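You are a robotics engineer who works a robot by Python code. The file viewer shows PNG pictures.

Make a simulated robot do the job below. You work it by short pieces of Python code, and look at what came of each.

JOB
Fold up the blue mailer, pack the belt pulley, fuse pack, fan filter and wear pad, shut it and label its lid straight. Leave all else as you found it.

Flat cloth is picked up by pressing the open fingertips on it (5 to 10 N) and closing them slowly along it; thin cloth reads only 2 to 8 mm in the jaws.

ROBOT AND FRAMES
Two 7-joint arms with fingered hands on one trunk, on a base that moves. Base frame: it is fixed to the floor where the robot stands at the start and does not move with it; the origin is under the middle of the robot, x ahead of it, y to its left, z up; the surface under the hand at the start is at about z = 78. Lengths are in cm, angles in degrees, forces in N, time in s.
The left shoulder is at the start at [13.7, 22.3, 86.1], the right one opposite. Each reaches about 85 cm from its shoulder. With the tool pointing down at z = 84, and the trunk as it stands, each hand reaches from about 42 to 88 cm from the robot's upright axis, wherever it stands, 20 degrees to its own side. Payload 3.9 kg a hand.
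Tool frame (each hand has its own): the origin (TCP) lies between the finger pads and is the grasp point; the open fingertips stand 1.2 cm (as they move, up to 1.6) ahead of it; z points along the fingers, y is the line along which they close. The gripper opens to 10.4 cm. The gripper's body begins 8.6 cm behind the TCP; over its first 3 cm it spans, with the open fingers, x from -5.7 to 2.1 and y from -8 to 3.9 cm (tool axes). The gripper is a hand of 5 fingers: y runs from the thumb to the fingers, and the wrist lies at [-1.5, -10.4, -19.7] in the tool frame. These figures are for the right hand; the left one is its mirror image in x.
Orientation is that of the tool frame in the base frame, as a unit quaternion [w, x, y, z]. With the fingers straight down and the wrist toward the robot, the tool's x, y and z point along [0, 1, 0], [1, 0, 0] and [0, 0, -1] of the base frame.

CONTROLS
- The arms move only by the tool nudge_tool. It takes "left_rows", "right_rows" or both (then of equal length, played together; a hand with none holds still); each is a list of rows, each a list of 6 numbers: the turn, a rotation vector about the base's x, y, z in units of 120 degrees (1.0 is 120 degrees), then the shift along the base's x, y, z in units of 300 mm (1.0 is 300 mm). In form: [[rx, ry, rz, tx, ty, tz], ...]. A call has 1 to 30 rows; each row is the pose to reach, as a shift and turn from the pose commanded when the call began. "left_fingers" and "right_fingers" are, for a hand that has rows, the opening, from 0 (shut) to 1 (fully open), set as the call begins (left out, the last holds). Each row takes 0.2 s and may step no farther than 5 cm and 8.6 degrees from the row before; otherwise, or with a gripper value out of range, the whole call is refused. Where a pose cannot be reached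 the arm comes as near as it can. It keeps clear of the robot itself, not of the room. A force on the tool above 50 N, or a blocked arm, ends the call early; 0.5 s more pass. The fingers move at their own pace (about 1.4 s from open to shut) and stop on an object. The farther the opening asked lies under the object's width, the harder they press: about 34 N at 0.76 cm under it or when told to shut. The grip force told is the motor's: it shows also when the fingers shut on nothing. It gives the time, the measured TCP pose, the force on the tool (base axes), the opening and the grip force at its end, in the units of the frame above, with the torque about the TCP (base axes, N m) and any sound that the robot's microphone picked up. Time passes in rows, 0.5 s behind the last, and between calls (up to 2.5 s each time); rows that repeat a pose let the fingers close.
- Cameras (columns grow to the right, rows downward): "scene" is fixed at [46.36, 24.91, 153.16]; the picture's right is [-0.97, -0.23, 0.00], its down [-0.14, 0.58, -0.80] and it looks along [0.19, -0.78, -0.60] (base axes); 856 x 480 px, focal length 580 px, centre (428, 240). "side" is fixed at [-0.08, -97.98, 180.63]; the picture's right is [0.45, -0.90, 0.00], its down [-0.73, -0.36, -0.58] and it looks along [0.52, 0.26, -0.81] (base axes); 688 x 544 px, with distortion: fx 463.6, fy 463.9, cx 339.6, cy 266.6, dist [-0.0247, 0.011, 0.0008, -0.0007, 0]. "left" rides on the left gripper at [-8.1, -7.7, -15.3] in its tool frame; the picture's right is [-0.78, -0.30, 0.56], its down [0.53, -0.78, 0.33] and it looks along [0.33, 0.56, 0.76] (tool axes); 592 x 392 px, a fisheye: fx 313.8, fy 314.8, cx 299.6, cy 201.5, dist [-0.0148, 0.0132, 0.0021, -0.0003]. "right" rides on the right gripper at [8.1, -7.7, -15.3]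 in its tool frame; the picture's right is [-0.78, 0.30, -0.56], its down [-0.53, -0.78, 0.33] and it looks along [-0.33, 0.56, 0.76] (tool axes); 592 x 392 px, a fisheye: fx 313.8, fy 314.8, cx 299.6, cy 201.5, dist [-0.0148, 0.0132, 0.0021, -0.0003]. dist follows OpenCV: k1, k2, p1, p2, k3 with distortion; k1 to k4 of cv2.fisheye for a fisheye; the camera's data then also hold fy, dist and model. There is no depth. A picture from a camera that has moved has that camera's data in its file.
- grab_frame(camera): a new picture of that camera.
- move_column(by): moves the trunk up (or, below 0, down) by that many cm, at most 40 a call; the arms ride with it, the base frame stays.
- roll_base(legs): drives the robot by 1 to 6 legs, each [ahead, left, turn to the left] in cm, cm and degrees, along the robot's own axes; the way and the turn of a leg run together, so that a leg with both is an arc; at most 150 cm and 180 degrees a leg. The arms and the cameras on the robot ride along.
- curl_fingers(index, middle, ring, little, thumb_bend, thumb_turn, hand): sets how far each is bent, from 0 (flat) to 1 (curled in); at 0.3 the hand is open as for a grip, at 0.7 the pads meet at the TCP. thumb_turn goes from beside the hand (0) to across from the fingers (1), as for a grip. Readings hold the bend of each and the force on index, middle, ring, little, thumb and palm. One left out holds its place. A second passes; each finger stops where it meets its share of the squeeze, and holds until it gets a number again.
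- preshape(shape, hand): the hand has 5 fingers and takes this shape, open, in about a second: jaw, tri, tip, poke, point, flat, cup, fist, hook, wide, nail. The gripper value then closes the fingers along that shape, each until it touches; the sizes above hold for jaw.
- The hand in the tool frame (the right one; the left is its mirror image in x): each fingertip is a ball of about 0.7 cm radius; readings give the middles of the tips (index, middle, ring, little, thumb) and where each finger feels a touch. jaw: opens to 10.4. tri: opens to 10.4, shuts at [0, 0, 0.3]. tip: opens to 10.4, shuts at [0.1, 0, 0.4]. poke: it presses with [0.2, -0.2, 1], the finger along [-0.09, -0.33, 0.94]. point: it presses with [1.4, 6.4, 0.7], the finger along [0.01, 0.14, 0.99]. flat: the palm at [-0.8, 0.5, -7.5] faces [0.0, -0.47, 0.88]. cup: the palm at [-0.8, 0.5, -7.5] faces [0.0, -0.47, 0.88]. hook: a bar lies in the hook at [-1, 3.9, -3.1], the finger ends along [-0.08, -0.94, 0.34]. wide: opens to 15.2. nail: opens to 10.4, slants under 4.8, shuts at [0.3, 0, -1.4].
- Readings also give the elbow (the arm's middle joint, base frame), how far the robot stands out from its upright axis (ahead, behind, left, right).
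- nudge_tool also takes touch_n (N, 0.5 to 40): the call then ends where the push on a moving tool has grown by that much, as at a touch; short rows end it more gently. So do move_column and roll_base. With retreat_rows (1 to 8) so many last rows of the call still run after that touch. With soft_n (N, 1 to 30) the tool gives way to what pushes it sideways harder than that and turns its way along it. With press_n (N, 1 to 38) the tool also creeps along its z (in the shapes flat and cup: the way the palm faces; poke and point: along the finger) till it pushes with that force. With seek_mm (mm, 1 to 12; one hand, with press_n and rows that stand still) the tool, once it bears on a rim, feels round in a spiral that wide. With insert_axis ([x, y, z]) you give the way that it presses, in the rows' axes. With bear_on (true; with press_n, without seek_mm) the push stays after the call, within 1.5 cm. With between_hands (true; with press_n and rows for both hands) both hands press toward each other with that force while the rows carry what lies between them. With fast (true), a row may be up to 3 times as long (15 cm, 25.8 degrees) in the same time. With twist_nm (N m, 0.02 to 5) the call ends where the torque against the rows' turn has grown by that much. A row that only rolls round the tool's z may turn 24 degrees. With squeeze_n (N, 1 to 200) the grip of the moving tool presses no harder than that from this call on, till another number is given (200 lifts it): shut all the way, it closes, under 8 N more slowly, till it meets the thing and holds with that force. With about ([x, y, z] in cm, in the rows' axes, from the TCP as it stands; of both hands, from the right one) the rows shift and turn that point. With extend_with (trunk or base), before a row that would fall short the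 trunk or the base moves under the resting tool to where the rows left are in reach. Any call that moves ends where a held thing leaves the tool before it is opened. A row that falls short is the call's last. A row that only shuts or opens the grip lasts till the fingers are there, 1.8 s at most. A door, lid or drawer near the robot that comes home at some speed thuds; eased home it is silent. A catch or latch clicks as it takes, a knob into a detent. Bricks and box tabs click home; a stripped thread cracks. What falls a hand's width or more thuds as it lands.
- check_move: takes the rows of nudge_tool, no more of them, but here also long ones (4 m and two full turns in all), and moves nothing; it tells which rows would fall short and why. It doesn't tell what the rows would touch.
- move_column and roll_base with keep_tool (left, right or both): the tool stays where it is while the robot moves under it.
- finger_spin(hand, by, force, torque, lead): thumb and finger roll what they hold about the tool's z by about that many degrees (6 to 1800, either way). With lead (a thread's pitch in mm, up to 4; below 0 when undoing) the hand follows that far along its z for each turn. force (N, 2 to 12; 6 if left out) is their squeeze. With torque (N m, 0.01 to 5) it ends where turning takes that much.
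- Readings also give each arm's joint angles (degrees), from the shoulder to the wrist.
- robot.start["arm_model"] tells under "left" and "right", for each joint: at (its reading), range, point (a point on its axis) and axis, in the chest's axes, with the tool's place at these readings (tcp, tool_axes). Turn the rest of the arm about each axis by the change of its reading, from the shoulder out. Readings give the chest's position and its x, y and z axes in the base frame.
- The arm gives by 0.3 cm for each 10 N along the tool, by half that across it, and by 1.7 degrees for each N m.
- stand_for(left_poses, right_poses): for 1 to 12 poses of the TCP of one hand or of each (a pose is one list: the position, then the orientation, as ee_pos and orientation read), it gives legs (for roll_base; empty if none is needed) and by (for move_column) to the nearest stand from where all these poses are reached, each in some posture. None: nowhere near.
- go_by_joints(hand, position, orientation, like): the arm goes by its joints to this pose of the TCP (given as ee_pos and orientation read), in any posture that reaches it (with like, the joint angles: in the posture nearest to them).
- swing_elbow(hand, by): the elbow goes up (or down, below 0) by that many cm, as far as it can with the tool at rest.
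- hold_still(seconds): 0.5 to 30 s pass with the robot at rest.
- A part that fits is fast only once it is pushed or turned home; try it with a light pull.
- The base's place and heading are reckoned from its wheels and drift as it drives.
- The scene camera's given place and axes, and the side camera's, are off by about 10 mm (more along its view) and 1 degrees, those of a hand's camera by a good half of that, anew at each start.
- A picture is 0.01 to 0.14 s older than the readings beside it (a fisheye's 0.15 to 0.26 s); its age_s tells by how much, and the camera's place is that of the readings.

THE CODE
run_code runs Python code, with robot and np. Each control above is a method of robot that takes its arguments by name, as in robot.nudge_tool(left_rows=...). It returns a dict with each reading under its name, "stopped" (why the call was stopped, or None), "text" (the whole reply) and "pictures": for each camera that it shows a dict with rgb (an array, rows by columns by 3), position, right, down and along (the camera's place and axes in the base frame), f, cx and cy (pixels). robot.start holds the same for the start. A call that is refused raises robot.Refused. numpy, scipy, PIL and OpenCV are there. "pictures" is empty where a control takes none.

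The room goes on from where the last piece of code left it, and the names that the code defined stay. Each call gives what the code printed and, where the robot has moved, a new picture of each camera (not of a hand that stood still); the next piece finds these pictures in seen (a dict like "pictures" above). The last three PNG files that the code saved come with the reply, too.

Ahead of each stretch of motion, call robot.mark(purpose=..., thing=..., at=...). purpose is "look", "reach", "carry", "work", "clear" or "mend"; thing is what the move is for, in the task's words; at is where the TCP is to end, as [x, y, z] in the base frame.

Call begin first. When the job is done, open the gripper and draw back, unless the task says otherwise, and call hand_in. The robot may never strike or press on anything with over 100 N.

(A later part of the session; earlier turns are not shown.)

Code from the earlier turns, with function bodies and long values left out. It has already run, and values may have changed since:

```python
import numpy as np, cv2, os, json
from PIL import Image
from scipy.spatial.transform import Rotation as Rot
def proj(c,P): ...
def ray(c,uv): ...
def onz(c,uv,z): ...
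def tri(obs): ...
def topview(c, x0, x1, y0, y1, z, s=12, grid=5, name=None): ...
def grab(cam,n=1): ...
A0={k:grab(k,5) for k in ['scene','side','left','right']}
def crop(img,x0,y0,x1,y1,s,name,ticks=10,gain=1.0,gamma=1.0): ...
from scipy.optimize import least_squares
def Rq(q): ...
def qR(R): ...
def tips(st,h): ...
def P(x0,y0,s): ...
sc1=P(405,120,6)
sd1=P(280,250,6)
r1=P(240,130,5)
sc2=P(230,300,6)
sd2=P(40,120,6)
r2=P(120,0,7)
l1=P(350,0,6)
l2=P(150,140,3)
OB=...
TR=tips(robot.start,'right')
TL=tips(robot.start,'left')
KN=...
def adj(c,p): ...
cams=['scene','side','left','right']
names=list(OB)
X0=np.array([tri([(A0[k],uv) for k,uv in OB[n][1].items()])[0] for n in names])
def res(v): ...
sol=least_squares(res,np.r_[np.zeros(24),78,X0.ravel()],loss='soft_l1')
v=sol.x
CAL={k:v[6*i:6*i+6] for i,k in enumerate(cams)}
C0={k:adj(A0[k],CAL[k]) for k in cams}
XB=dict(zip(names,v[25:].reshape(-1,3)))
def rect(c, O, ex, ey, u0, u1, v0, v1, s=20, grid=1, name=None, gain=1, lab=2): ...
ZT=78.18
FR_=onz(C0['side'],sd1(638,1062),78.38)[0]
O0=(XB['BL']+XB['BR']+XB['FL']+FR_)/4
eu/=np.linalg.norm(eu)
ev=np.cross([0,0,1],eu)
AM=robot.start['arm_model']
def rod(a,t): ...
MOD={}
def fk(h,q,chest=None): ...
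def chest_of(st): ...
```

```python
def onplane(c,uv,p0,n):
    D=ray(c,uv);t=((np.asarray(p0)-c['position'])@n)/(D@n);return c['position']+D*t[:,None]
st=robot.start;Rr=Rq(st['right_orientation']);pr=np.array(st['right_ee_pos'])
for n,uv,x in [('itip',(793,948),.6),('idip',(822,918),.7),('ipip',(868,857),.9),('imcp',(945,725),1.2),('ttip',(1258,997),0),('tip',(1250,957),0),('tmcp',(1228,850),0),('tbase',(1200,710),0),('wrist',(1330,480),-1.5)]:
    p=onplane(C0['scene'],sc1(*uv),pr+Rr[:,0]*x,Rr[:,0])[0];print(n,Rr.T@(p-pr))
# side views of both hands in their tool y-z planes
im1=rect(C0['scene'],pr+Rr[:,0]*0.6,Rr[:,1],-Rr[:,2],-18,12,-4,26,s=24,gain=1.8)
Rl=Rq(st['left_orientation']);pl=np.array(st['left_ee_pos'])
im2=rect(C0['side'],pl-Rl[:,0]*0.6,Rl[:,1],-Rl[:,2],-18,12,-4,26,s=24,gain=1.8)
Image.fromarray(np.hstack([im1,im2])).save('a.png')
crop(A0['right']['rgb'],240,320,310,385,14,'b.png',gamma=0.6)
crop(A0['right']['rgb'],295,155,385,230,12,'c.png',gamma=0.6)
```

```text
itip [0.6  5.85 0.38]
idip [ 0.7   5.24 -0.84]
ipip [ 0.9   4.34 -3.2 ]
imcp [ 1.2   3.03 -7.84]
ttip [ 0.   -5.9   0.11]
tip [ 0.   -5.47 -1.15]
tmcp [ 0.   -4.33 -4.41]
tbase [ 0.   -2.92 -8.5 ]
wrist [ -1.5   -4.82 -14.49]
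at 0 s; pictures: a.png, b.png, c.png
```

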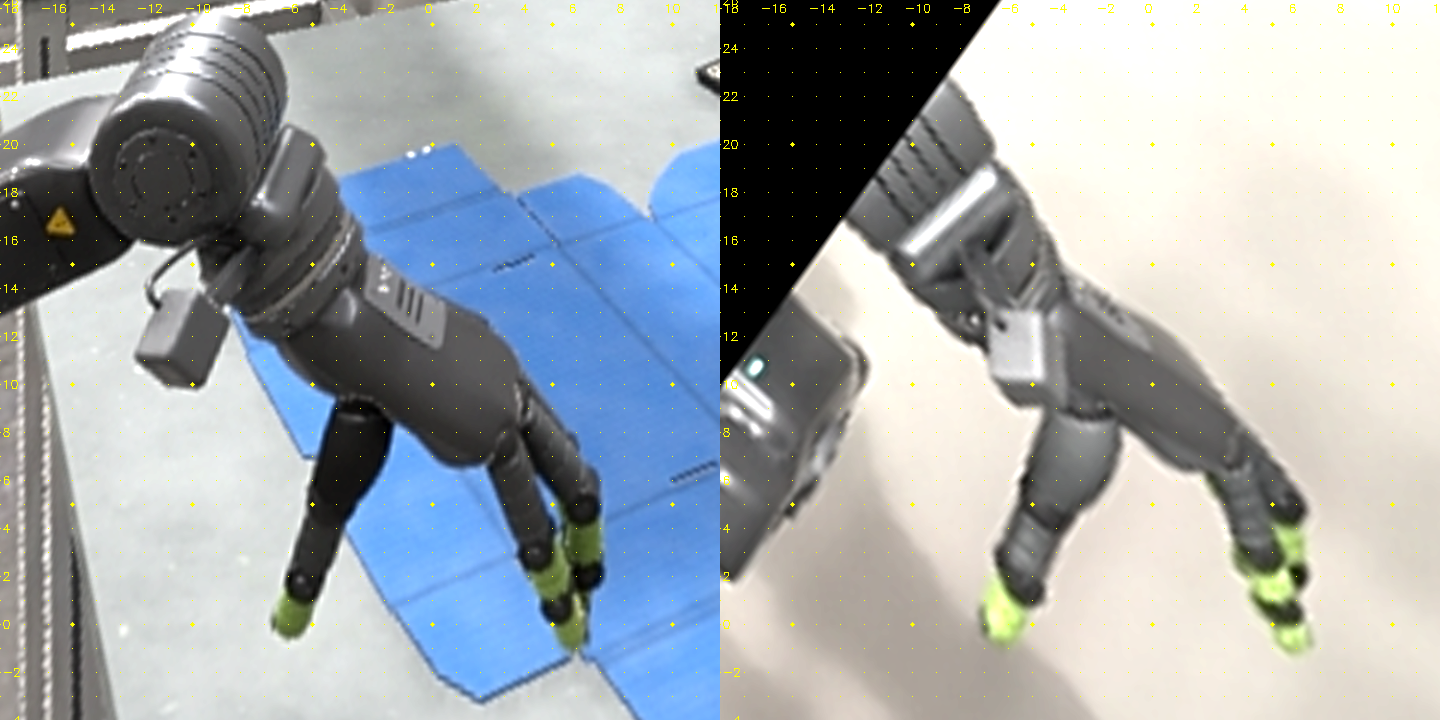

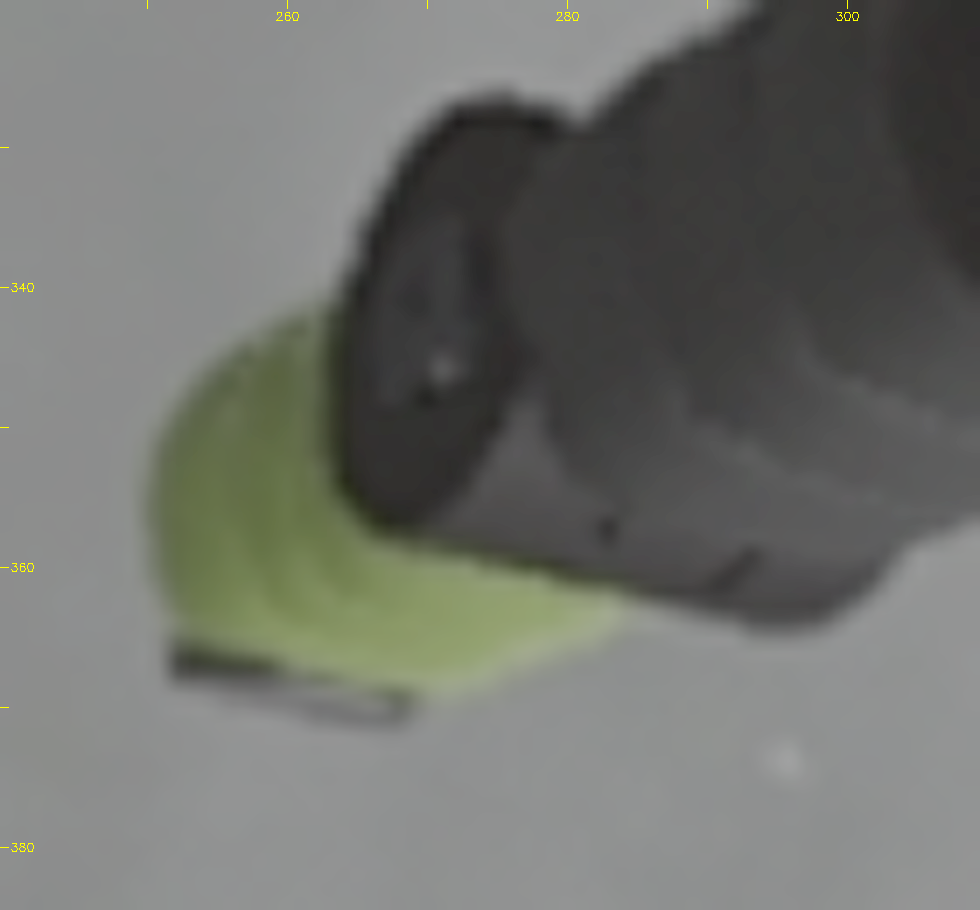

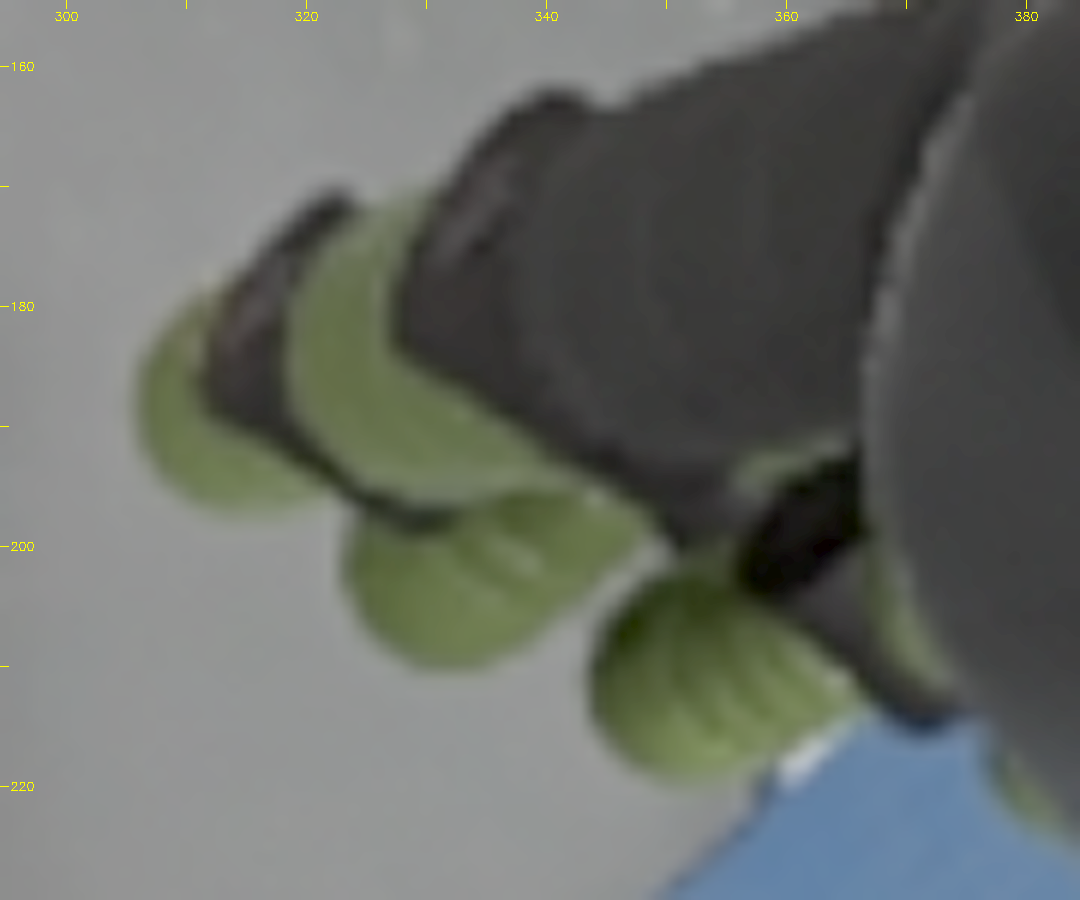

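```python
pe=np.array([onz(C0['side'],uv,ZT)[0] for uv in [(178.5,302),(329,509),(92,188)]])
ea=pe[1]-pe[2];ea/=np.linalg.norm(ea);eb=np.cross([0,0,1],ea);ew=np.array([0,0,1.])
TO=pe[0]+ea*((O0-pe[0])@ea);TO[2]=ZT
TM=np.array([ea,eb,ew]).T
def T2W(p): return TO+np.asarray(p,float)@TM.T
def W2T(p): return (np.asarray(p,float)-TO)@TM
print(TO,ea,eb,np.degrees(np.arctan2(eb[1],eb[0])),W2T(pe),W2T(O0))
LOG=[]
def show(r,keys=None):
    global ST
    ST=r;LOG.append({k:v for k,v in r.items() if k!='pictures'})
    print(r['text'])
robot.mark(purpose='reach',thing='blue mailer',at=[float(x) for x in O0])
r=robot.move_column(by=24);show(r)
```

```text
[ 17.1  -75.32  78.18] [-0.4  -0.92  0.  ] [ 0.92 -0.4   0.  ] -23.394606718114048 [[-45.84  -0.     0.  ]
 [ 15.96  -0.57   0.  ]
 [-99.95  -0.57   0.  ]] [-0.   28.43  0.19]
time_s: 3.6
left_ee_pos: [46.64, -0.46, 122.73]
left_orientation: [-0.001, 0.707, 0.707, 0.0]
left_wrist_force: [0.6, 0.0, 0.0]
left_moment: [-0.03, 0.01, 0.02]
left_opening: 10.37
left_finger_force: 0.2
left_shape: jaw
left_bend: [0.3, 0.3, 0.3, 0.3, 0.3, 0.97]
left_finger forces: [0.0, 0.1, 0.0, 0.1, 0.0, 0.0]
left_fingertips: [[-0.61, 5.74, 0.28], [1.15, 5.95, 0.47], [2.74, 5.95, 0.01], [4.3, 5.68, -1.87], [-0.06, -5.97, 0.18]]
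left_joint angles: [110.7, 10.1, -59.3, 87.8, 67.6, -114.6, 67.5]
left_elbow: [33.47, 26.46, 125.53]
right_ee_pos: [39.64, -46.49, 119.75]
right_orientation: [-0.001, 0.706, 0.708, 0.0]
right_wrist_force: [0.2, -0.5, -0.6]
right_moment: [0.0, 0.02, -0.01]
right_opening: 10.37
right_finger_force: 0.2
right_shape: jaw
right_bend: [0.3, 0.3, 0.3, 0.3, 0.3, 0.97]
right_finger forces: [0.0, 0.0, 0.0, 0.0, 0.0, 0.0]
right_fingertips: [[0.57, 5.82, 0.31], [-1.11, 5.94, 0.38], [-2.79, 5.95, 0.03], [-4.28, 5.67, -1.92], [0.0, -5.91, 0.2]]
right_joint angles: [16.9, 112.9, 11.8, 98.4, -70.4, 74.5, -167.3]
right_elbow: [1.53, -52.5, 128.2]
trunk travel left (down, up): [-26.5, 12.6]
robot x, y, heading: [-0.02, -0.24, 0.2]
stands out: [54.3, 38.6, 33.3, 59.6]
chest position: [-1.29, -0.16, 115.13]
chest axes: [[0.9983, 0.0002, -0.0585], [0.0, 1.0, 0.0022], [0.0585, -0.0022, 0.9983]]
at 4 s; pictures: scene, right, left, side
```

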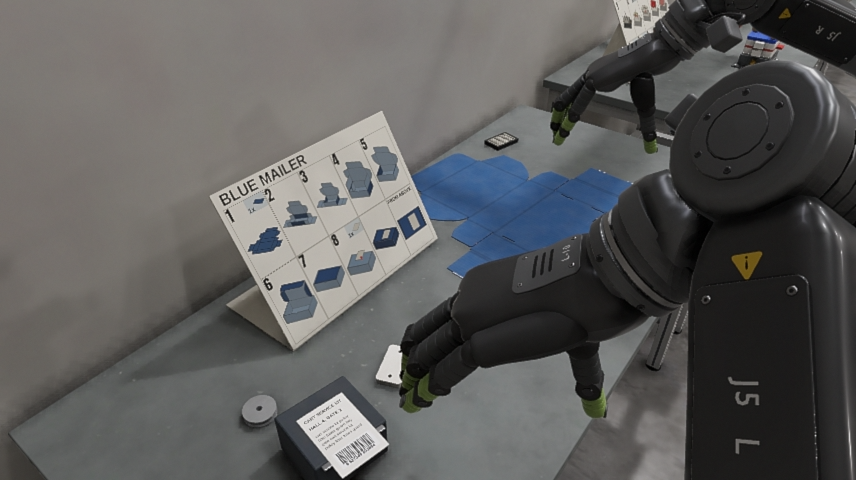

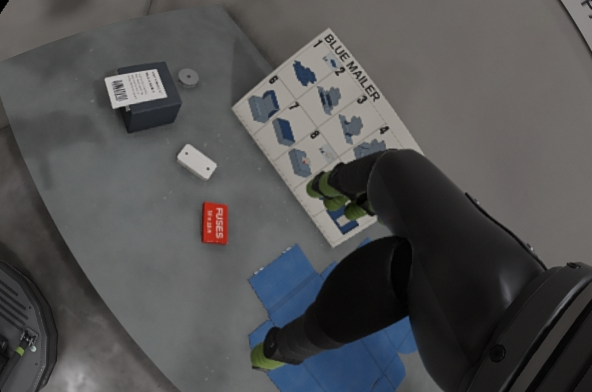

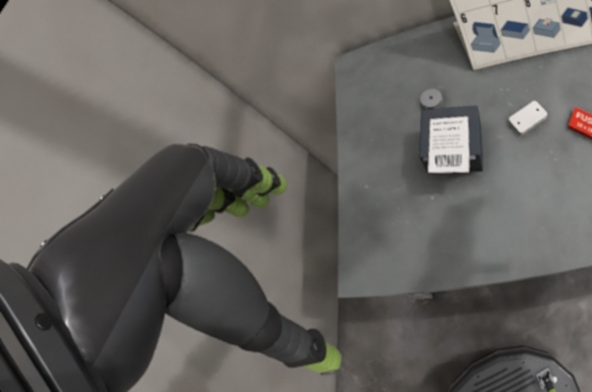

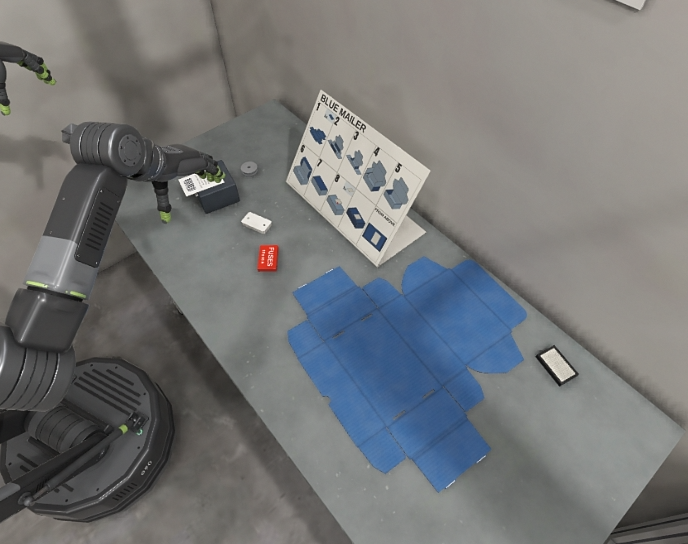

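```python
def cam(name,n=3):
    c=grab(name,n)
    if name in('scene','side'): return adj(c,CAL[name])
    return c
cs=cam('side',4)
im=rect(cs,TO,ea,eb,-100,30,-3,3,s=20,grid=0).astype(float).mean(2)
eds=[]
for a in range(-40,30,5):
    col=im[:,int((a+100)*20):int((a+104)*20)].mean(1);g=np.abs(np.gradient(col));i=np.argmax(g[10:-10])+10
    wv=g[i-6:i+7]**2;ii=(wv*np.arange(i-6,i+7)).sum()/wv.sum();eds.append((a+2,3-(ii+.5)/20))
eds=np.array(eds);print(eds.T);pf=np.polyfit(eds[:,0],eds[:,1],1);print(pf)
TO=T2W([0,pf[1],0]);ea=ea+pf[0]*eb;ea/=np.linalg.norm(ea);eb=np.cross(ew,ea);TM=np.array([ea,eb,ew]).T
HEAD=np.degrees(np.arctan2(eb[1],eb[0]));print(TO,HEAD,W2T(O0),np.degrees(np.arctan2(ev[1],ev[0]))-HEAD)
def Rx(d): return rod(np.array([1.,0,0]),np.radians(d))
def Ry(d): return rod(np.array([0,1.,0]),np.radians(d))
def Rz(d): return rod(np.array([0,0,1.]),np.radians(d))
RD=np.array([[-1.,0,0],[0,1,0],[0,0,-1]])   # tool down, fingers along +b, in table axes
def ori(yaw=0,pitch=0,roll=0): return Rz(yaw)@Rx(pitch)@Ry(roll)@RD
def ik(h,p,R,chest,q0,qpref=None,it=60,wp=0.02):
    q=np.array(q0,float);rng=MOD[h]['rng'];mid=rng.mean(1);half=(rng[:,1]-rng[:,0])/2
    for k in range(it):
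        P_,R_,pts,axs=fk(h,q,chest)
        e=np.r_[p-P_,20*Rot.from_matrix(R@R_.T).as_rotvec()]
        J=np.r_[np.cross(axs,P_-pts).T,20*axs.T]
        Ji=J.T@np.linalg.inv(J@J.T+(1.0 if k<it-10 else .05)*np.eye(6))
        dq=np.degrees(Ji@e)
        g=-((q-mid)/half)**7*6
        if qpref is not None: g=g+(np.array(qpref)-q)*wp*5
        if k<it-5: dq+=(np.eye(7)-Ji@J)@g
        m=np.abs(dq).max()
        if m>15: dq*=15/m
        q=np.clip(q+dq,rng[:,0]+1,rng[:,1]-1)
    P_,R_,pts,axs=fk(h,q,chest)
    return q,np.linalg.norm(p-P_),np.degrees(Rot.from_matrix(R@R_.T).magnitude()),pts
def chestT(a,b,yaw=0):  # chest in the table frame for a robot axis at (a,b)
    Rb=Rz(90+yaw);return (np.array([a,b,-ZT])+Rb@np.array([-1.27,0.08,115.13]),Rb@Ry(3.35))
QN={'left':[20,35,0,90,0,-20,0],'right':[20,35,0,90,0,-20,0]}
for b0 in(-30,-36):
  ch=chestT(0,b0);print('stand',b0)
  for n,h,p,R in [('drag start','left',(-4,28,1),ori(-6,0)),('drag end','left',(-4,3,1),ori(0,0)),('seesaw','left',(-4,3,3),ori(0,15)),
      ('hold yaw','left',(-6,5,1),ori(-80,0)),('back wall','right',(19,18,0),ori(75,0)),('back wall2','right',(19,18,3),ori(75,60)),('front','right',(12,-16,-2),ori(45,20)),
      ('side under','right',(25,-10,-2),ori(0,20)),('side up','right',(18,4,12),ori(90,10)),('roll','right',(10,4,6),ori(90,0)),('inside','right',(4,4,1),ori(0,0))]:
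    q,e,er,pts=ik(h,np.array(p,float),R,ch,QN[h],QN[h]);print(f'{n:12s}',q.round(),round(e,1),round(er,1),'elbow',pts[3].round(),'wrist',pts[5].round())
```

```text
[[-38.   -33.   -28.   -23.   -18.   -13.    -8.    -3.     2.     7.    12.    17.    22.    27.  ]
 [ -0.77  -0.81  -0.79  -0.8   -0.79  -0.79  -0.71  -0.72  -0.71  -0.71  -0.72  -0.72  -0.73   1.24]]
[ 0.01 -0.54]
[ 16.61 -75.11  78.18] -22.665498462675576 [ 0.37 28.97  0.19] -6.559295908655393
stand -30
drag start   [ 36.  -7. -21.  81.  -4. -78.  17.] 0.0 0.0 elbow [-18.  -8.  10.] wrist [-7. 18. 21.]
drag end     [ -5.  -9. -34. 129. -29. -91.  19.] 0.0 0.0 elbow [-16. -31.   5.] wrist [-5. -7. 21.]
seesaw       [-16.  -8. -37. 133. -40. -72.  21.] 0.0 0.0 elbow [-17. -37.   6.] wrist [ -5. -12.  19.]
hold yaw     [ 27.  31. -40. 117.  59. -79. -27.] 0.0 0.0 elbow [-38. -14.  11.] wrist [-17.   5.  21.]
back wall    [ 33.  29. -21.  88.  67. -85. -54.] 0.0 0.0 elbow [ 37. -12.  13.] wrist [29. 17. 20.]
back wall2   [ 33.  44. -47.  62. -17.  71.  64.] 0.0 0.0 elbow [ 44. -14.  16.] wrist [41. 14.  4.]
front        [-56.  47. -17. 143.   1. -17.   6.] 0.0 0.0 elbow [ 45. -46.  23.] wrist [ 25. -27.  13.]
side under   [-61.   9.   7. 142.   4. -22.   8.] 0.0 0.0 elbow [ 28. -56.  21.] wrist [ 27. -27.  13.]
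side up      [ 24.  47. -13. 120.  95. -88. -47.] 0.0 0.0 elbow [ 46. -18.  16.] wrist [32.  6. 30.]
roll         [ 31.  37. -35. 120.  74. -85. -35.] 0.0 0.0 elbow [ 41. -13.  14.] wrist [20.  6. 26.]
inside       [ -4.  -8. -32. 128. -27. -91.  19.] 0.0 0.0 elbow [ 16. -30.   5.] wrist [ 5. -6. 21.]
stand -36
drag start   [ 46.  -9. -18.  62.  -3. -70.  15.] 0.0 0.0 elbow [-17. -10.  14.] wrist [-7. 18. 21.]
drag end     [  5.  -9. -29. 120. -23. -92.  20.] 0.0 0.0 elbow [-17. -30.   5.] wrist [-5. -7. 21.]
seesaw       [ -4.  -8. -32. 126. -33. -75.  21.] 0.0 0.0 elbow [-17. -36.   4.] wrist [ -5. -12.  19.]
hold yaw     [ 32.  25. -37. 104.  60. -81. -35.] 0.0 0.0 elbow [-35. -17.  11.] wrist [-17.   5.  21.]
back wall    [ 42.  21. -17.  71.  61. -88. -62.] 0.0 0.0 elbow [ 33. -13.  14.] wrist [29. 17. 20.]
back wall2   [ 45.  33. -47.  40. -22.  80.  66.] 0.0 0.0 elbow [ 39. -14.  16.] wrist [41. 14.  4.]
front        [-39.  50. -22. 141.   9. -25.   9.] 0.0 0.0 elbow [ 47. -47.  19.] wrist [ 25. -27.  13.]
side under   [-47.  13.   5. 140.   3. -34.  12.] 0.0 0.0 elbow [ 29. -57.  15.] wrist [ 27. -27.  13.]
side up      [ 33.  39. -16. 107.  91. -93. -51.] 0.0 0.0 elbow [ 42. -19.  15.] wrist [32.  6. 30.]
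roll         [ 37.  30. -33. 107.  73. -90. -42.] 0.0 0.0 elbow [ 38. -16.  14.] wrist [20.  6. 26.]
inside       [  7.  -8. -28. 119. -21. -91.  20.] 0.0 0.0 elbow [ 17. -30.   5.] wrist [ 5. -6. 21.]
at 4 s; pictures: none, as the robot has not moved
```

```python
ea=pe[1]-pe[2];ea/=np.linalg.norm(ea);eb=np.cross(ew,ea);TO=pe[0]+ea*((O0-pe[0])@ea);TO[2]=ZT;TM=np.array([ea,eb,ew]).T
pf=np.polyfit(eds[:-1,0],eds[:-1,1],1)
TO=T2W([0,pf[1],0]);ea=ea+pf[0]*eb;ea/=np.linalg.norm(ea);eb=np.cross(ew,ea);TM=np.array([ea,eb,ew]).T
HEAD=np.degrees(np.arctan2(eb[1],eb[0]));print(TO,HEAD,W2T(O0),np.degrees(np.arctan2(ev[1],ev[0]))-HEAD)
for n in ['cardR','cardL','padh1','padh2','pul','lab_bl','lab_br','lab_fr','lab_fl','fuse_bl','fuse_fl','fuse_br','fuse_fr']: print(n,W2T(XB[n]))
def leg_to(xy,head,st=None):
    x,y,h=(st or ST)['robot x, y, heading'];th=np.radians(head-h)
    d=Rz(-h-np.degrees(th)/2)[:2,:2]@(np.array(xy[:2])-[x,y])/np.sinc(th/2/np.pi)
    return [float(d[0]),float(d[1]),float(np.degrees(th))]
leg=leg_to(T2W([0,-33,0]),HEAD);print(leg,T2W([0,-33,0]))
robot.mark(purpose='reach',thing='blue mailer',at=[float(x) for x in T2W([-4,26,1])])
r=robot.roll_base(legs=[leg]);show(r)
```

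```text
[ 16.43 -75.03  78.18] -23.298346564231192 [ 0.05 29.17  0.19] -5.926447807099777
cardR [-20.84  47.05   0.33]
cardL [-62.77  47.44   0.52]
padh1 [-57.32  30.02   1.2 ]
padh2 [-52.12  32.05   1.23]
pul [-74.74  41.85   1.51]
lab_bl [-75.44  31.62   7.52]
lab_br [-67.88  30.13   7.47]
lab_fr [-70.23  18.89   7.32]
lab_fl [-77.76  20.35   7.45]
fuse_bl [-43.62  30.76   1.31]
fuse_fl [-46.75  26.97   1.25]
fuse_br [-37.49  25.73   1.25]
fuse_fr [-40.65  21.88   1.1 ]
[-1.2305741456020345, -63.70501594056202, -23.498346564231195] [-13.88 -61.97  78.18]
time_s: 8.1
left_ee_pos: [28.06, -81.29, 122.86]
left_orientation: [-0.001, 0.838, 0.546, 0.0]
left_wrist_force: [0.3, -0.8, 0.2]
left_moment: [0.0, 0.0, 0.0]
left_opening: 10.37
left_finger_force: 0.1
left_shape: jaw
left_bend: [0.3, 0.3, 0.3, 0.3, 0.3, 0.97]
left_finger forces: [0.0, 0.1, 0.0, 0.1, 0.1, 0.0]
left_fingertips: [[-0.61, 5.74, 0.28], [1.15, 5.95, 0.47], [2.74, 5.95, 0.01], [4.3, 5.68, -1.87], [-0.06, -5.97, 0.18]]
left_joint angles: [110.8, 10.0, -59.3, 87.7, 67.6, -114.6, 67.5]
left_elbow: [26.6, -51.4, 125.93]
right_ee_pos: [3.15, -120.68, 119.87]
right_orientation: [-0.001, 0.837, 0.547, 0.002]
right_wrist_force: [-1.0, -0.6, -0.3]
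right_moment: [-0.02, -0.02, 0.0]
right_opening: 10.37
right_finger_force: 0.0
right_shape: jaw
right_bend: [0.3, 0.3, 0.3, 0.3, 0.3, 0.97]
right_finger forces: [0.0, 0.0, 0.1, 0.1, 0.0, 0.0]
right_fingertips: [[0.57, 5.82, 0.31], [-1.11, 5.94, 0.38], [-2.79, 5.95, 0.03], [-4.28, 5.67, -1.92], [0.0, -5.91, 0.2]]
right_joint angles: [17.0, 112.9, 11.8, 98.3, -70.4, 74.6, -167.4]
right_elbow: [-34.22, -110.45, 127.93]
trunk travel left (down, up): [-26.6, 12.5]
robot x, y, heading: [-14.32, -61.89, -23.7]
stands out: [54.2, 38.6, 33.2, 59.6]
chest position: [-15.62, -61.72, 115.14]
chest axes: [[0.9135, -0.4027, -0.0584], [0.4036, 0.915, 0.0025], [0.0524, -0.0258, 0.9983]]
at 8 s; pictures: scene, right, left, side
```

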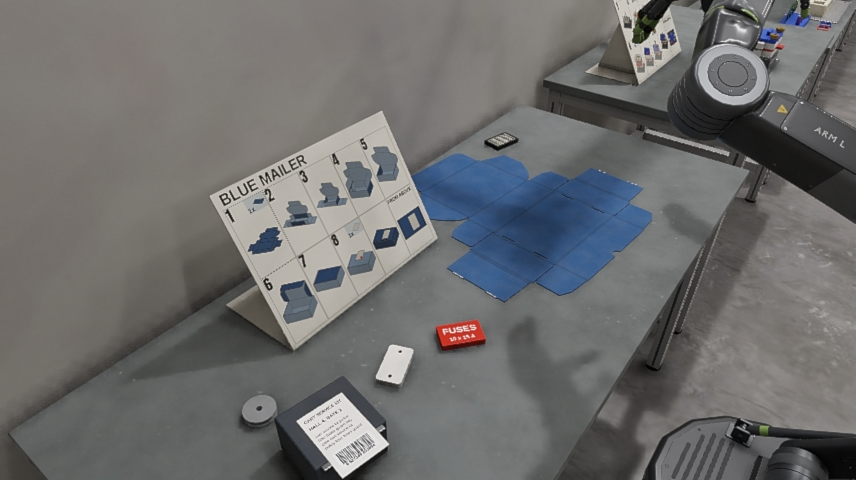

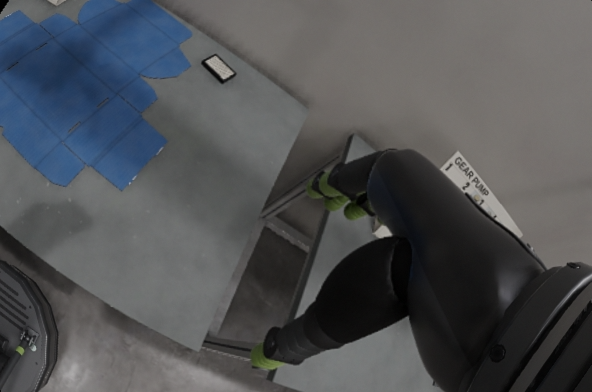

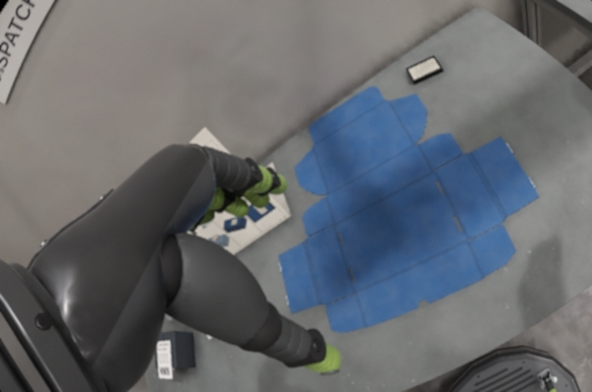

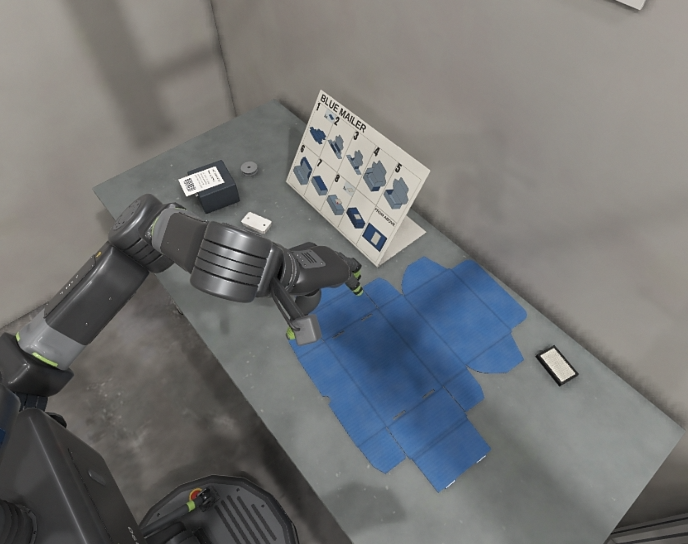

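```python
ODO=np.zeros(3)  # da, db, dyaw: odometry -> true, in table frame, about the table origin
def o2t(p): return (Rz(ODO[2])@W2T(p).T).T+np.array([ODO[0],ODO[1],0])
def o2tR(R): return Rz(ODO[2])@TM.T@R
def t2o(p): return T2W((Rz(-ODO[2])@(np.asarray(p,float)-np.array([ODO[0],ODO[1],0])).T).T)
def t2oR(R): return TM@Rz(-ODO[2])@R
def cM(c):
    M=np.array([c['right'],c['down'],c['along']]);u,_,vt=np.linalg.svd(M);return u@vt
MNT={}
for h in('left','right'):
    M0=cM(A0[h]);MNT[h]=(M0@(C0[h]['position']-A0[h]['position']),cM(C0[h])@M0.T)
def toT(name,c):
    c=dict(c)
    if name in('scene','side'):
        c=adj(c,CAL[name]);c['position']=W2T(c['position']);M=cM(c)@TM
    else:
        M0=cM(c);p=c['position']+M0.T@MNT[name][0];M=MNT[name][1]@M0
        c['position']=o2t(p);M=o2tR(M.T).T
    c['right'],c['down'],c['along']=M;c['name']=name;return c
def look(names=('scene','side','left','right'),n=2):
    global V,RAW
    RAW={k:grab(k,n) for k in names};V={k:toT(k,RAW[k]) for k in names};return V
def pose(h,st=None):
    st=st or ST;return o2t(st[h+'_ee_pos']),o2tR(Rq(st[h+'_orientation']))
def tipsT(h,st=None): return o2t(tips(st or ST,h))
def mir(p): return [(-x,y) for x,y in p]
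PAN={'base':(None,None,None,[(-12.55,-8),(12.55,-8),(12.55,8),(-12.55,8)]),
'F':('base',(0,-8),(-1,0),[(-12.25,-8),(-12.25,-15.8),(-1.1,-15.8),(-.6,-14.8),(.6,-14.8),(1.1,-15.8),(12.25,-15.8),(12.25,-8)]),
'B':('base',(0,8),(1,0),[(-12.25,8),(12.25,8),(12.25,15.8),(-12.25,15.8)]),
'LID':('B',(0,15.8),(1,0),[(-11.5,15.8),(11.5,15.8),(11.5,31.4),(-11.5,31.4)]),
'TK':('LID',(0,31.4),(1,0),[(-11,31.4),(11,31.4),(11,36.8),(10.4,38.2),(9,38.8),(-9,38.8),(-10.4,38.2),(-11,36.8)])}
for s,n in((1,'R'),(-1,'L')):
    f=(lambda p:p) if s>0 else mir
    PAN['EF'+n]=('F',(12.25*s,0),(0,-s),f([(12.25,-8.35),(19.8,-8.35),(19.8,-14.1),(17.4,-15.3),(12.25,-15.7)]))
    PAN['EB'+n]=('B',(12.25*s,0),(0,-s),f([(12.25,8.35),(19.8,8.35),(19.8,14.1),(17.4,15.3),(12.25,15.7)]))
    PAN['S'+n]=('base',(12.55*s,0),(0,-s),f([(12.55,-8.1),(20.4,-8.1),(20.4,8.1),(12.55,8.1)]))
    PAN['T'+n]=('S'+n,(20.4*s,0),(0,-s),f([(20.4,-7.75),(21.1,-7.75),(21.1,7.75),(20.4,7.75)]))
    PAN['I'+n]=('T'+n,(21.1*s,0),(0,-s),f([(21.1,-7.75),(28.7,-7.45),(28.7,7.45),(21.1,7.75)]))
    PAN['D'+n]=('LID',(11.5*s,0),(0,-s),f([(11.5,16.0),(13.2,16.5),(15.2,17.9),(18.4,22.8),(18.4,28.4),(11.5,30.9)]))
BX={k:0. for k in PAN if k!='base'};BX.update(a=0.05,b=29.17,yaw=-5.926,tilt=0.,roll=0.,w=0.)
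def frames(B):
    R=Rz(B['yaw']);t=np.array([B['a'],B['b'],0.15+B['w']])
    if B['tilt']: Q=Rx(B['tilt']);R=Q@R;t=Q@t   # about the table's edge
    if B['roll']: R=R@Ry(B['roll'])
    Fm={'base':(R,t)}
    for k,(par,p,ax,_) in PAN.items():
        if par is None: continue
        Rp,tp=Fm[par];p=np.array([*p,0.]);Ri=rod(np.array([*ax,0.]),np.radians(B[k]));Fm[k]=(Rp@Ri,tp+Rp@(p-Ri@p))
    return Fm
def polys(B):
    Fm=frames(B);return {k:np.c_[np.array(PAN[k][3]),np.zeros(len(PAN[k][3]))]@Fm[k][0].T+Fm[k][1] for k in PAN}
def bp(B,k,p):
    R,t=frames(B)[k];p=np.array(list(p)+[0]*(3-len(p)),float);return R@p+t
def over(c,B=None,name=None,s=None,box=None,pts=(),gamma=.8,W=900,lines=()):
    B=B or BX;Pl=polys(B)
    if box is None:
        uv=proj(c,np.vstack(list(Pl.values())));box=[*(uv.min(0)-15),*(uv.max(0)+15)]
    x0,y0,x1,y1=int(max(0,box[0])),int(max(0,box[1])),int(min(c['rgb'].shape[1],box[2])),int(min(c['rgb'].shape[0],box[3]))
    if x1-x0<30 or y1-y0<30: x0,y0,x1,y1=0,0,c['rgb'].shape[1],c['rgb'].shape[0]
    s=s or min(8,W/max(x1-x0,y1-y0))
    im=cv2.resize(c['rgb'][y0:y1,x0:x1],None,fx=s,fy=s,interpolation=cv2.INTER_CUBIC);im=(255*(im/255.)**gamma).astype(np.uint8)
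    f=lambda P_:(proj(c,P_)-[x0,y0]+.5)*s
    for k,p in list(Pl.items())+[(None,np.array(l,float)) for l in lines]:
        for i in range(len(p)):
            a,b=p[i],p[(i+1)%len(p)];n=max(2,int(np.linalg.norm(b-a)/.5))
            for q in f(np.linspace(a,b,n)):
                if np.abs(q).max()<1e4: cv2.circle(im,(int(q[0]),int(q[1])),1,(255,220,0) if k else (255,0,255),-1)
    for p in pts:
        q=f(p)[0]
        if np.abs(q).max()<1e4: cv2.circle(im,(int(q[0]),int(q[1])),3,(255,0,0),-1)
    tk=10 if s>3 else 20
    for x in range((x0//tk+1)*tk,x1,tk):
        X=int((x-x0+.5)*s);cv2.line(im,(X,0),(X,6),(255,255,255),1)
        if x%(2*tk)==0: cv2.putText(im,str(x),(X-12,18),0,0.4,(255,255,255),1)
    for y in range((y0//tk+1)*tk,y1,tk):
        Y=int((y-y0+.5)*s);cv2.line(im,(0,Y),(6,Y),(255,255,255),1)
        if y%(2*tk)==0: cv2.putText(im,str(y),(8,Y+4),0,0.4,(255,255,255),1)
    if name: Image.fromarray(im).save(name)
    return im
def hcat(ims,name):
    H=max(i.shape[0] for i in ims);Image.fromarray(np.hstack([np.pad(i,((0,H-i.shape[0]),(0,4),(0,0))) for i in ims])).save(name)
def overall(B=None):
    tp=np.vstack([tipsT('left'),tipsT('right')])
    hcat([over(V[k],B,pts=tp) for k in('scene','side')],'a.png');hcat([over(V[k],B,pts=tp) for k in('left','right')],'b.png')
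look();overall()
```

```text
at 8 s; pictures: a.png, b.png
```

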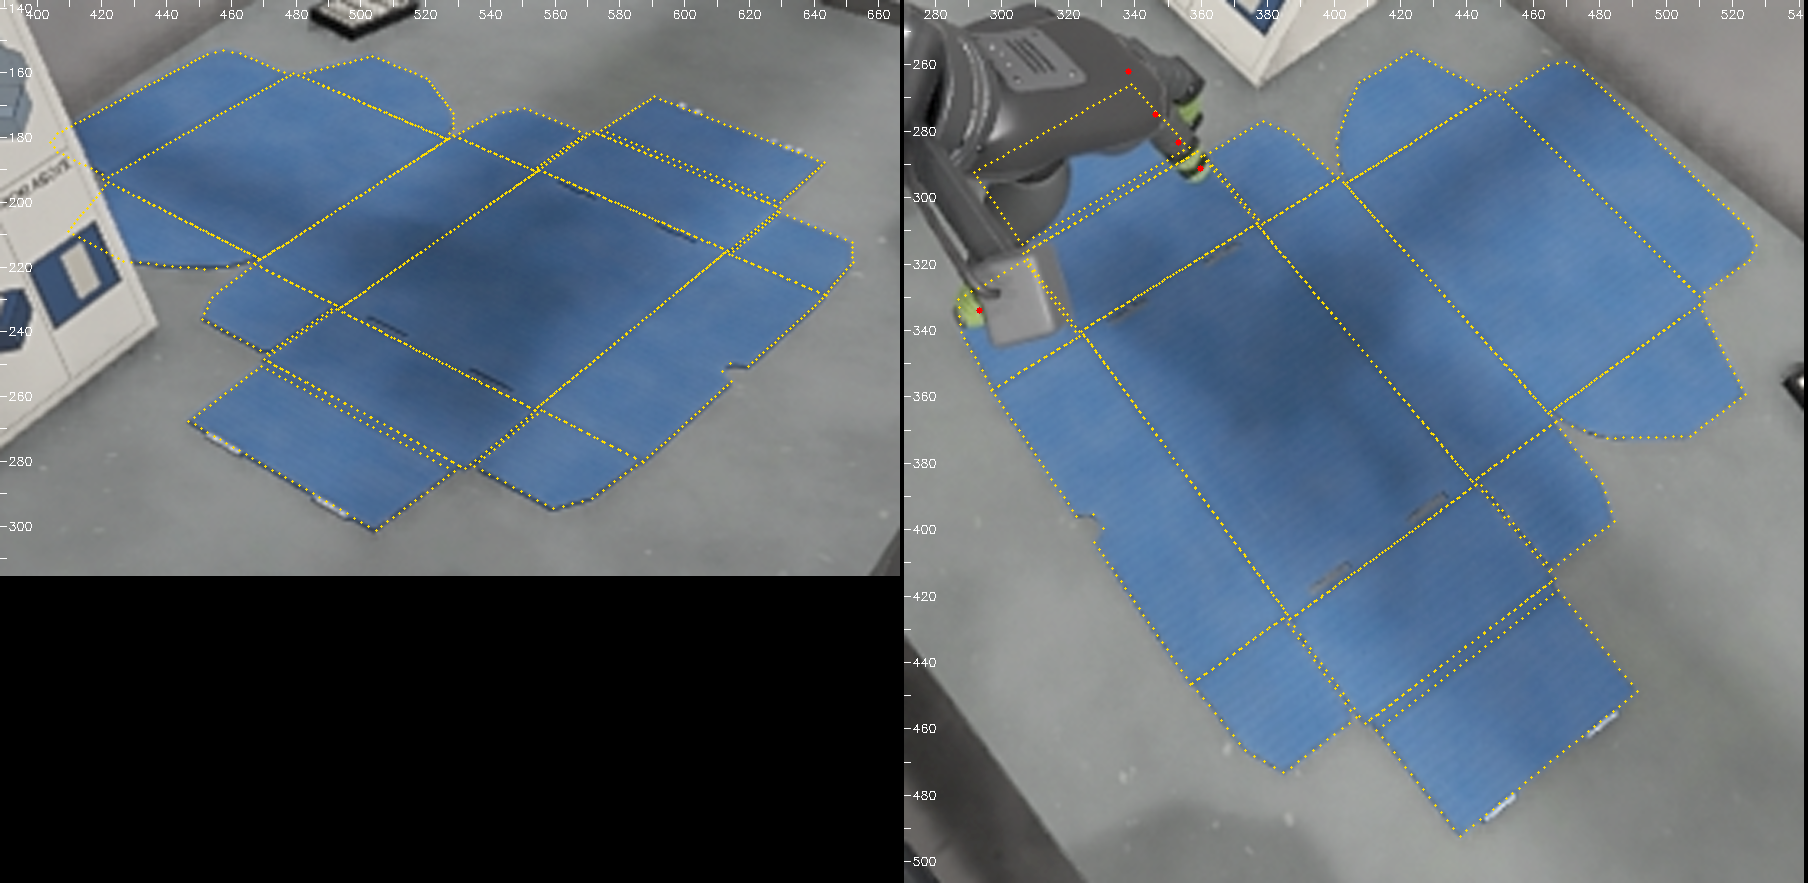

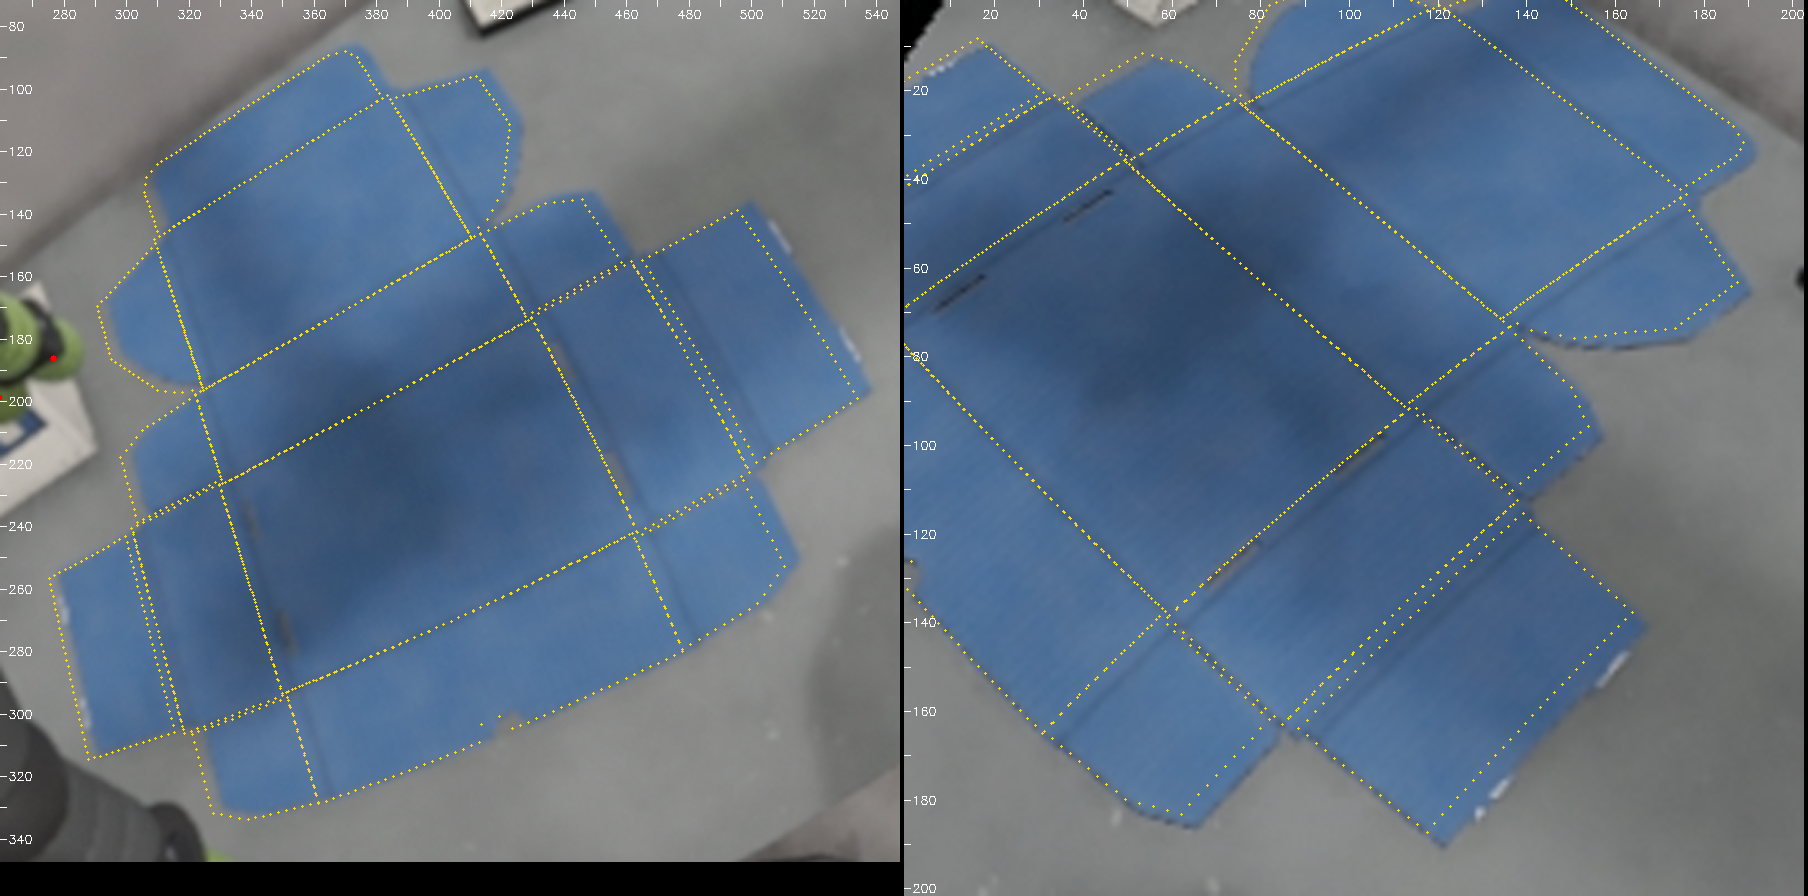

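```python
from scipy.ndimage import map_coordinates
def blue(c):
    im=c['rgb'].astype(float);return (im[...,2]-im[...,0])/(im.sum(2)+30)
def samples():
    out=[]
    for k in PAN:
        p=np.array(PAN[k][3],float)
        for i in range(len(p)):
            a,b=p[i],p[(i+1)%len(p)];L=np.linalg.norm(b-a)
            if L<1.5: continue
            for t in np.linspace(.6/L,1-.6/L,max(2,int(L/.8))): out.append((k,np.r_[a+(b-a)*t,0],np.r_[(b-a)/L,0]))
    return out
SM=samples();SK=np.array([s[0] for s in SM]);SP=np.array([s[1] for s in SM]);SD=np.array([s[2] for s in SM])
def spts(B):
    Fm=frames(B);P_=np.zeros_like(SP);D=np.zeros_like(SP)
    for k,(R,t) in Fm.items():
        m=SK==k;P_[m]=SP[m]@R.T+t;D[m]=SD[m]@R.T
    return P_,D
def mask(c,B):
    H,W=c['rgb'].shape[:2];m=np.zeros((H*2,W*2),np.uint8)
    for k,p in polys(B).items():
        q=np.vstack([np.linspace(p[i],p[(i+1)%len(p)],8) for i in range(len(p))])
        cv2.fillPoly(m,[np.clip(np.round(proj(c,q)*2+.5),-5000,5000).astype(np.int32)],1)
    return cv2.morphologyEx(m,cv2.MORPH_CLOSE,np.ones((5,5),np.uint8))
def match(c,B,rng,minb=55):
    P_,D=spts(B);uv=proj(c,P_);t=proj(c,P_+D*.1)-uv;t/=np.linalg.norm(t,axis=1)[:,None]+1e-9;n=np.c_[-t[:,1],t[:,0]]
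    m=mask(c,B);H,W=c['rgb'].shape[:2];bl=blue(c);br=c['rgb'].astype(float).mean(2)
    g=lambda q:map_coordinates(m,[q[:,1]*2+.5,q[:,0]*2+.5],order=0)
    i1,i2=g(uv+2*n),g(uv-2*n);n[i1>i2]*=-1
    ok=(i1!=i2)&(uv[:,0]>rng+3)&(uv[:,1]>rng+3)&(uv[:,0]<W-rng-4)&(uv[:,1]<H-rng-4)
    ss=np.arange(-rng-2,rng+2.01,.5);I=[];Q=[];N=[]
    for i in np.where(ok)[0]:
        q=uv[i]+ss[:,None]*n[i];b=map_coordinates(bl,[q[:,1],q[:,0]],order=1);y=map_coordinates(br,[q[:,1],q[:,0]],order=1)
        d=b[:-8]-b[8:];d=np.where((b[:-8]>.1)&(b[8:]<.06)&(y[8:]>minb),d,0)
        if d.max()<.07: continue
        j=np.argmax(d-0.002*np.abs(ss[4:-4]));th=(b[j]+b[j+8])/2;kk=j+np.argmax(b[j:j+9]<th)
        s0=ss[kk-1]+.5*(b[kk-1]-th)/(b[kk-1]-b[kk]+1e-9);I.append(i);Q.append(uv[i]+s0*n[i]);N.append(n[i])
    return np.array(I,int),np.array(Q).reshape(-1,2),np.array(N).reshape(-1,2)
def fit(keys,cams=('scene','side','left','right'),odo=False,rngs=(8,5,3,2),clicks=(),prior=30.,minb=55):
    global ODO,V
    x0=np.array([BX[k] for k in keys]+(list(ODO) if odo else []),float);x=x0.copy();nk=len(keys)
    def setx(x):
        global ODO
        B=dict(BX);B.update(zip(keys,x[:nk]))
        if odo: ODO=np.array(x[nk:])
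        return B,{k:toT(k,RAW[k]) for k in RAW}
    for rg in rngs:
        B,C=setx(x);M={k:match(C[k],B,rg,minb) for k in cams}
        def f(x):
            B,C=setx(x);P_,_=spts(B);r=[(x-x0)/prior]
            for k,(I,Q,N) in M.items():
                if len(I): r.append(((proj(C[k],P_[I])-Q)*N).sum(1)*(1 if k in('scene','side') else .5))
            for k,pan,p,uv in clicks: r.append(3*(proj(C[k],bp(B,pan,p))[0]-uv))
            return np.concatenate(r)
        s=least_squares(f,x,loss='soft_l1' if rg>4 else 'cauchy',f_scale=.7,diff_step=None,x_scale=1.);x=s.x
    B,V=setx(x);BX.update(B)
    sd=np.sqrt(np.diag(np.linalg.pinv(s.jac.T@s.jac)))
    print({k:(round(float(BX[k]),2),round(float(e),1)) for k,e in zip(keys,sd)},'ODO',ODO,{k:len(M[k][0]) for k in M},'med',np.median(np.abs(s.fun)).round(2))
fit(['a','b','yaw'],('scene','side'));fit([],('left',),odo=True);fit([],('right',),odo=True);fit([],('left','right'),odo=True);overall()
```

```text
{'a': (0.01, 0.0), 'b': (29.16, 0.0), 'yaw': (-5.97, 0.1)} ODO [0. 0. 0.] {'scene': 240, 'side': 208} med 0.17
{} ODO [-1.08  0.1   0.03] {'left': 253} med 0.08
{} ODO [-0.99 -0.02  0.13] {'right': 171} med 0.07
{} ODO [-1.05  0.06  0.05] {'left': 254, 'right': 171} med 0.08
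at 8 s; pictures: a.png, b.png
```

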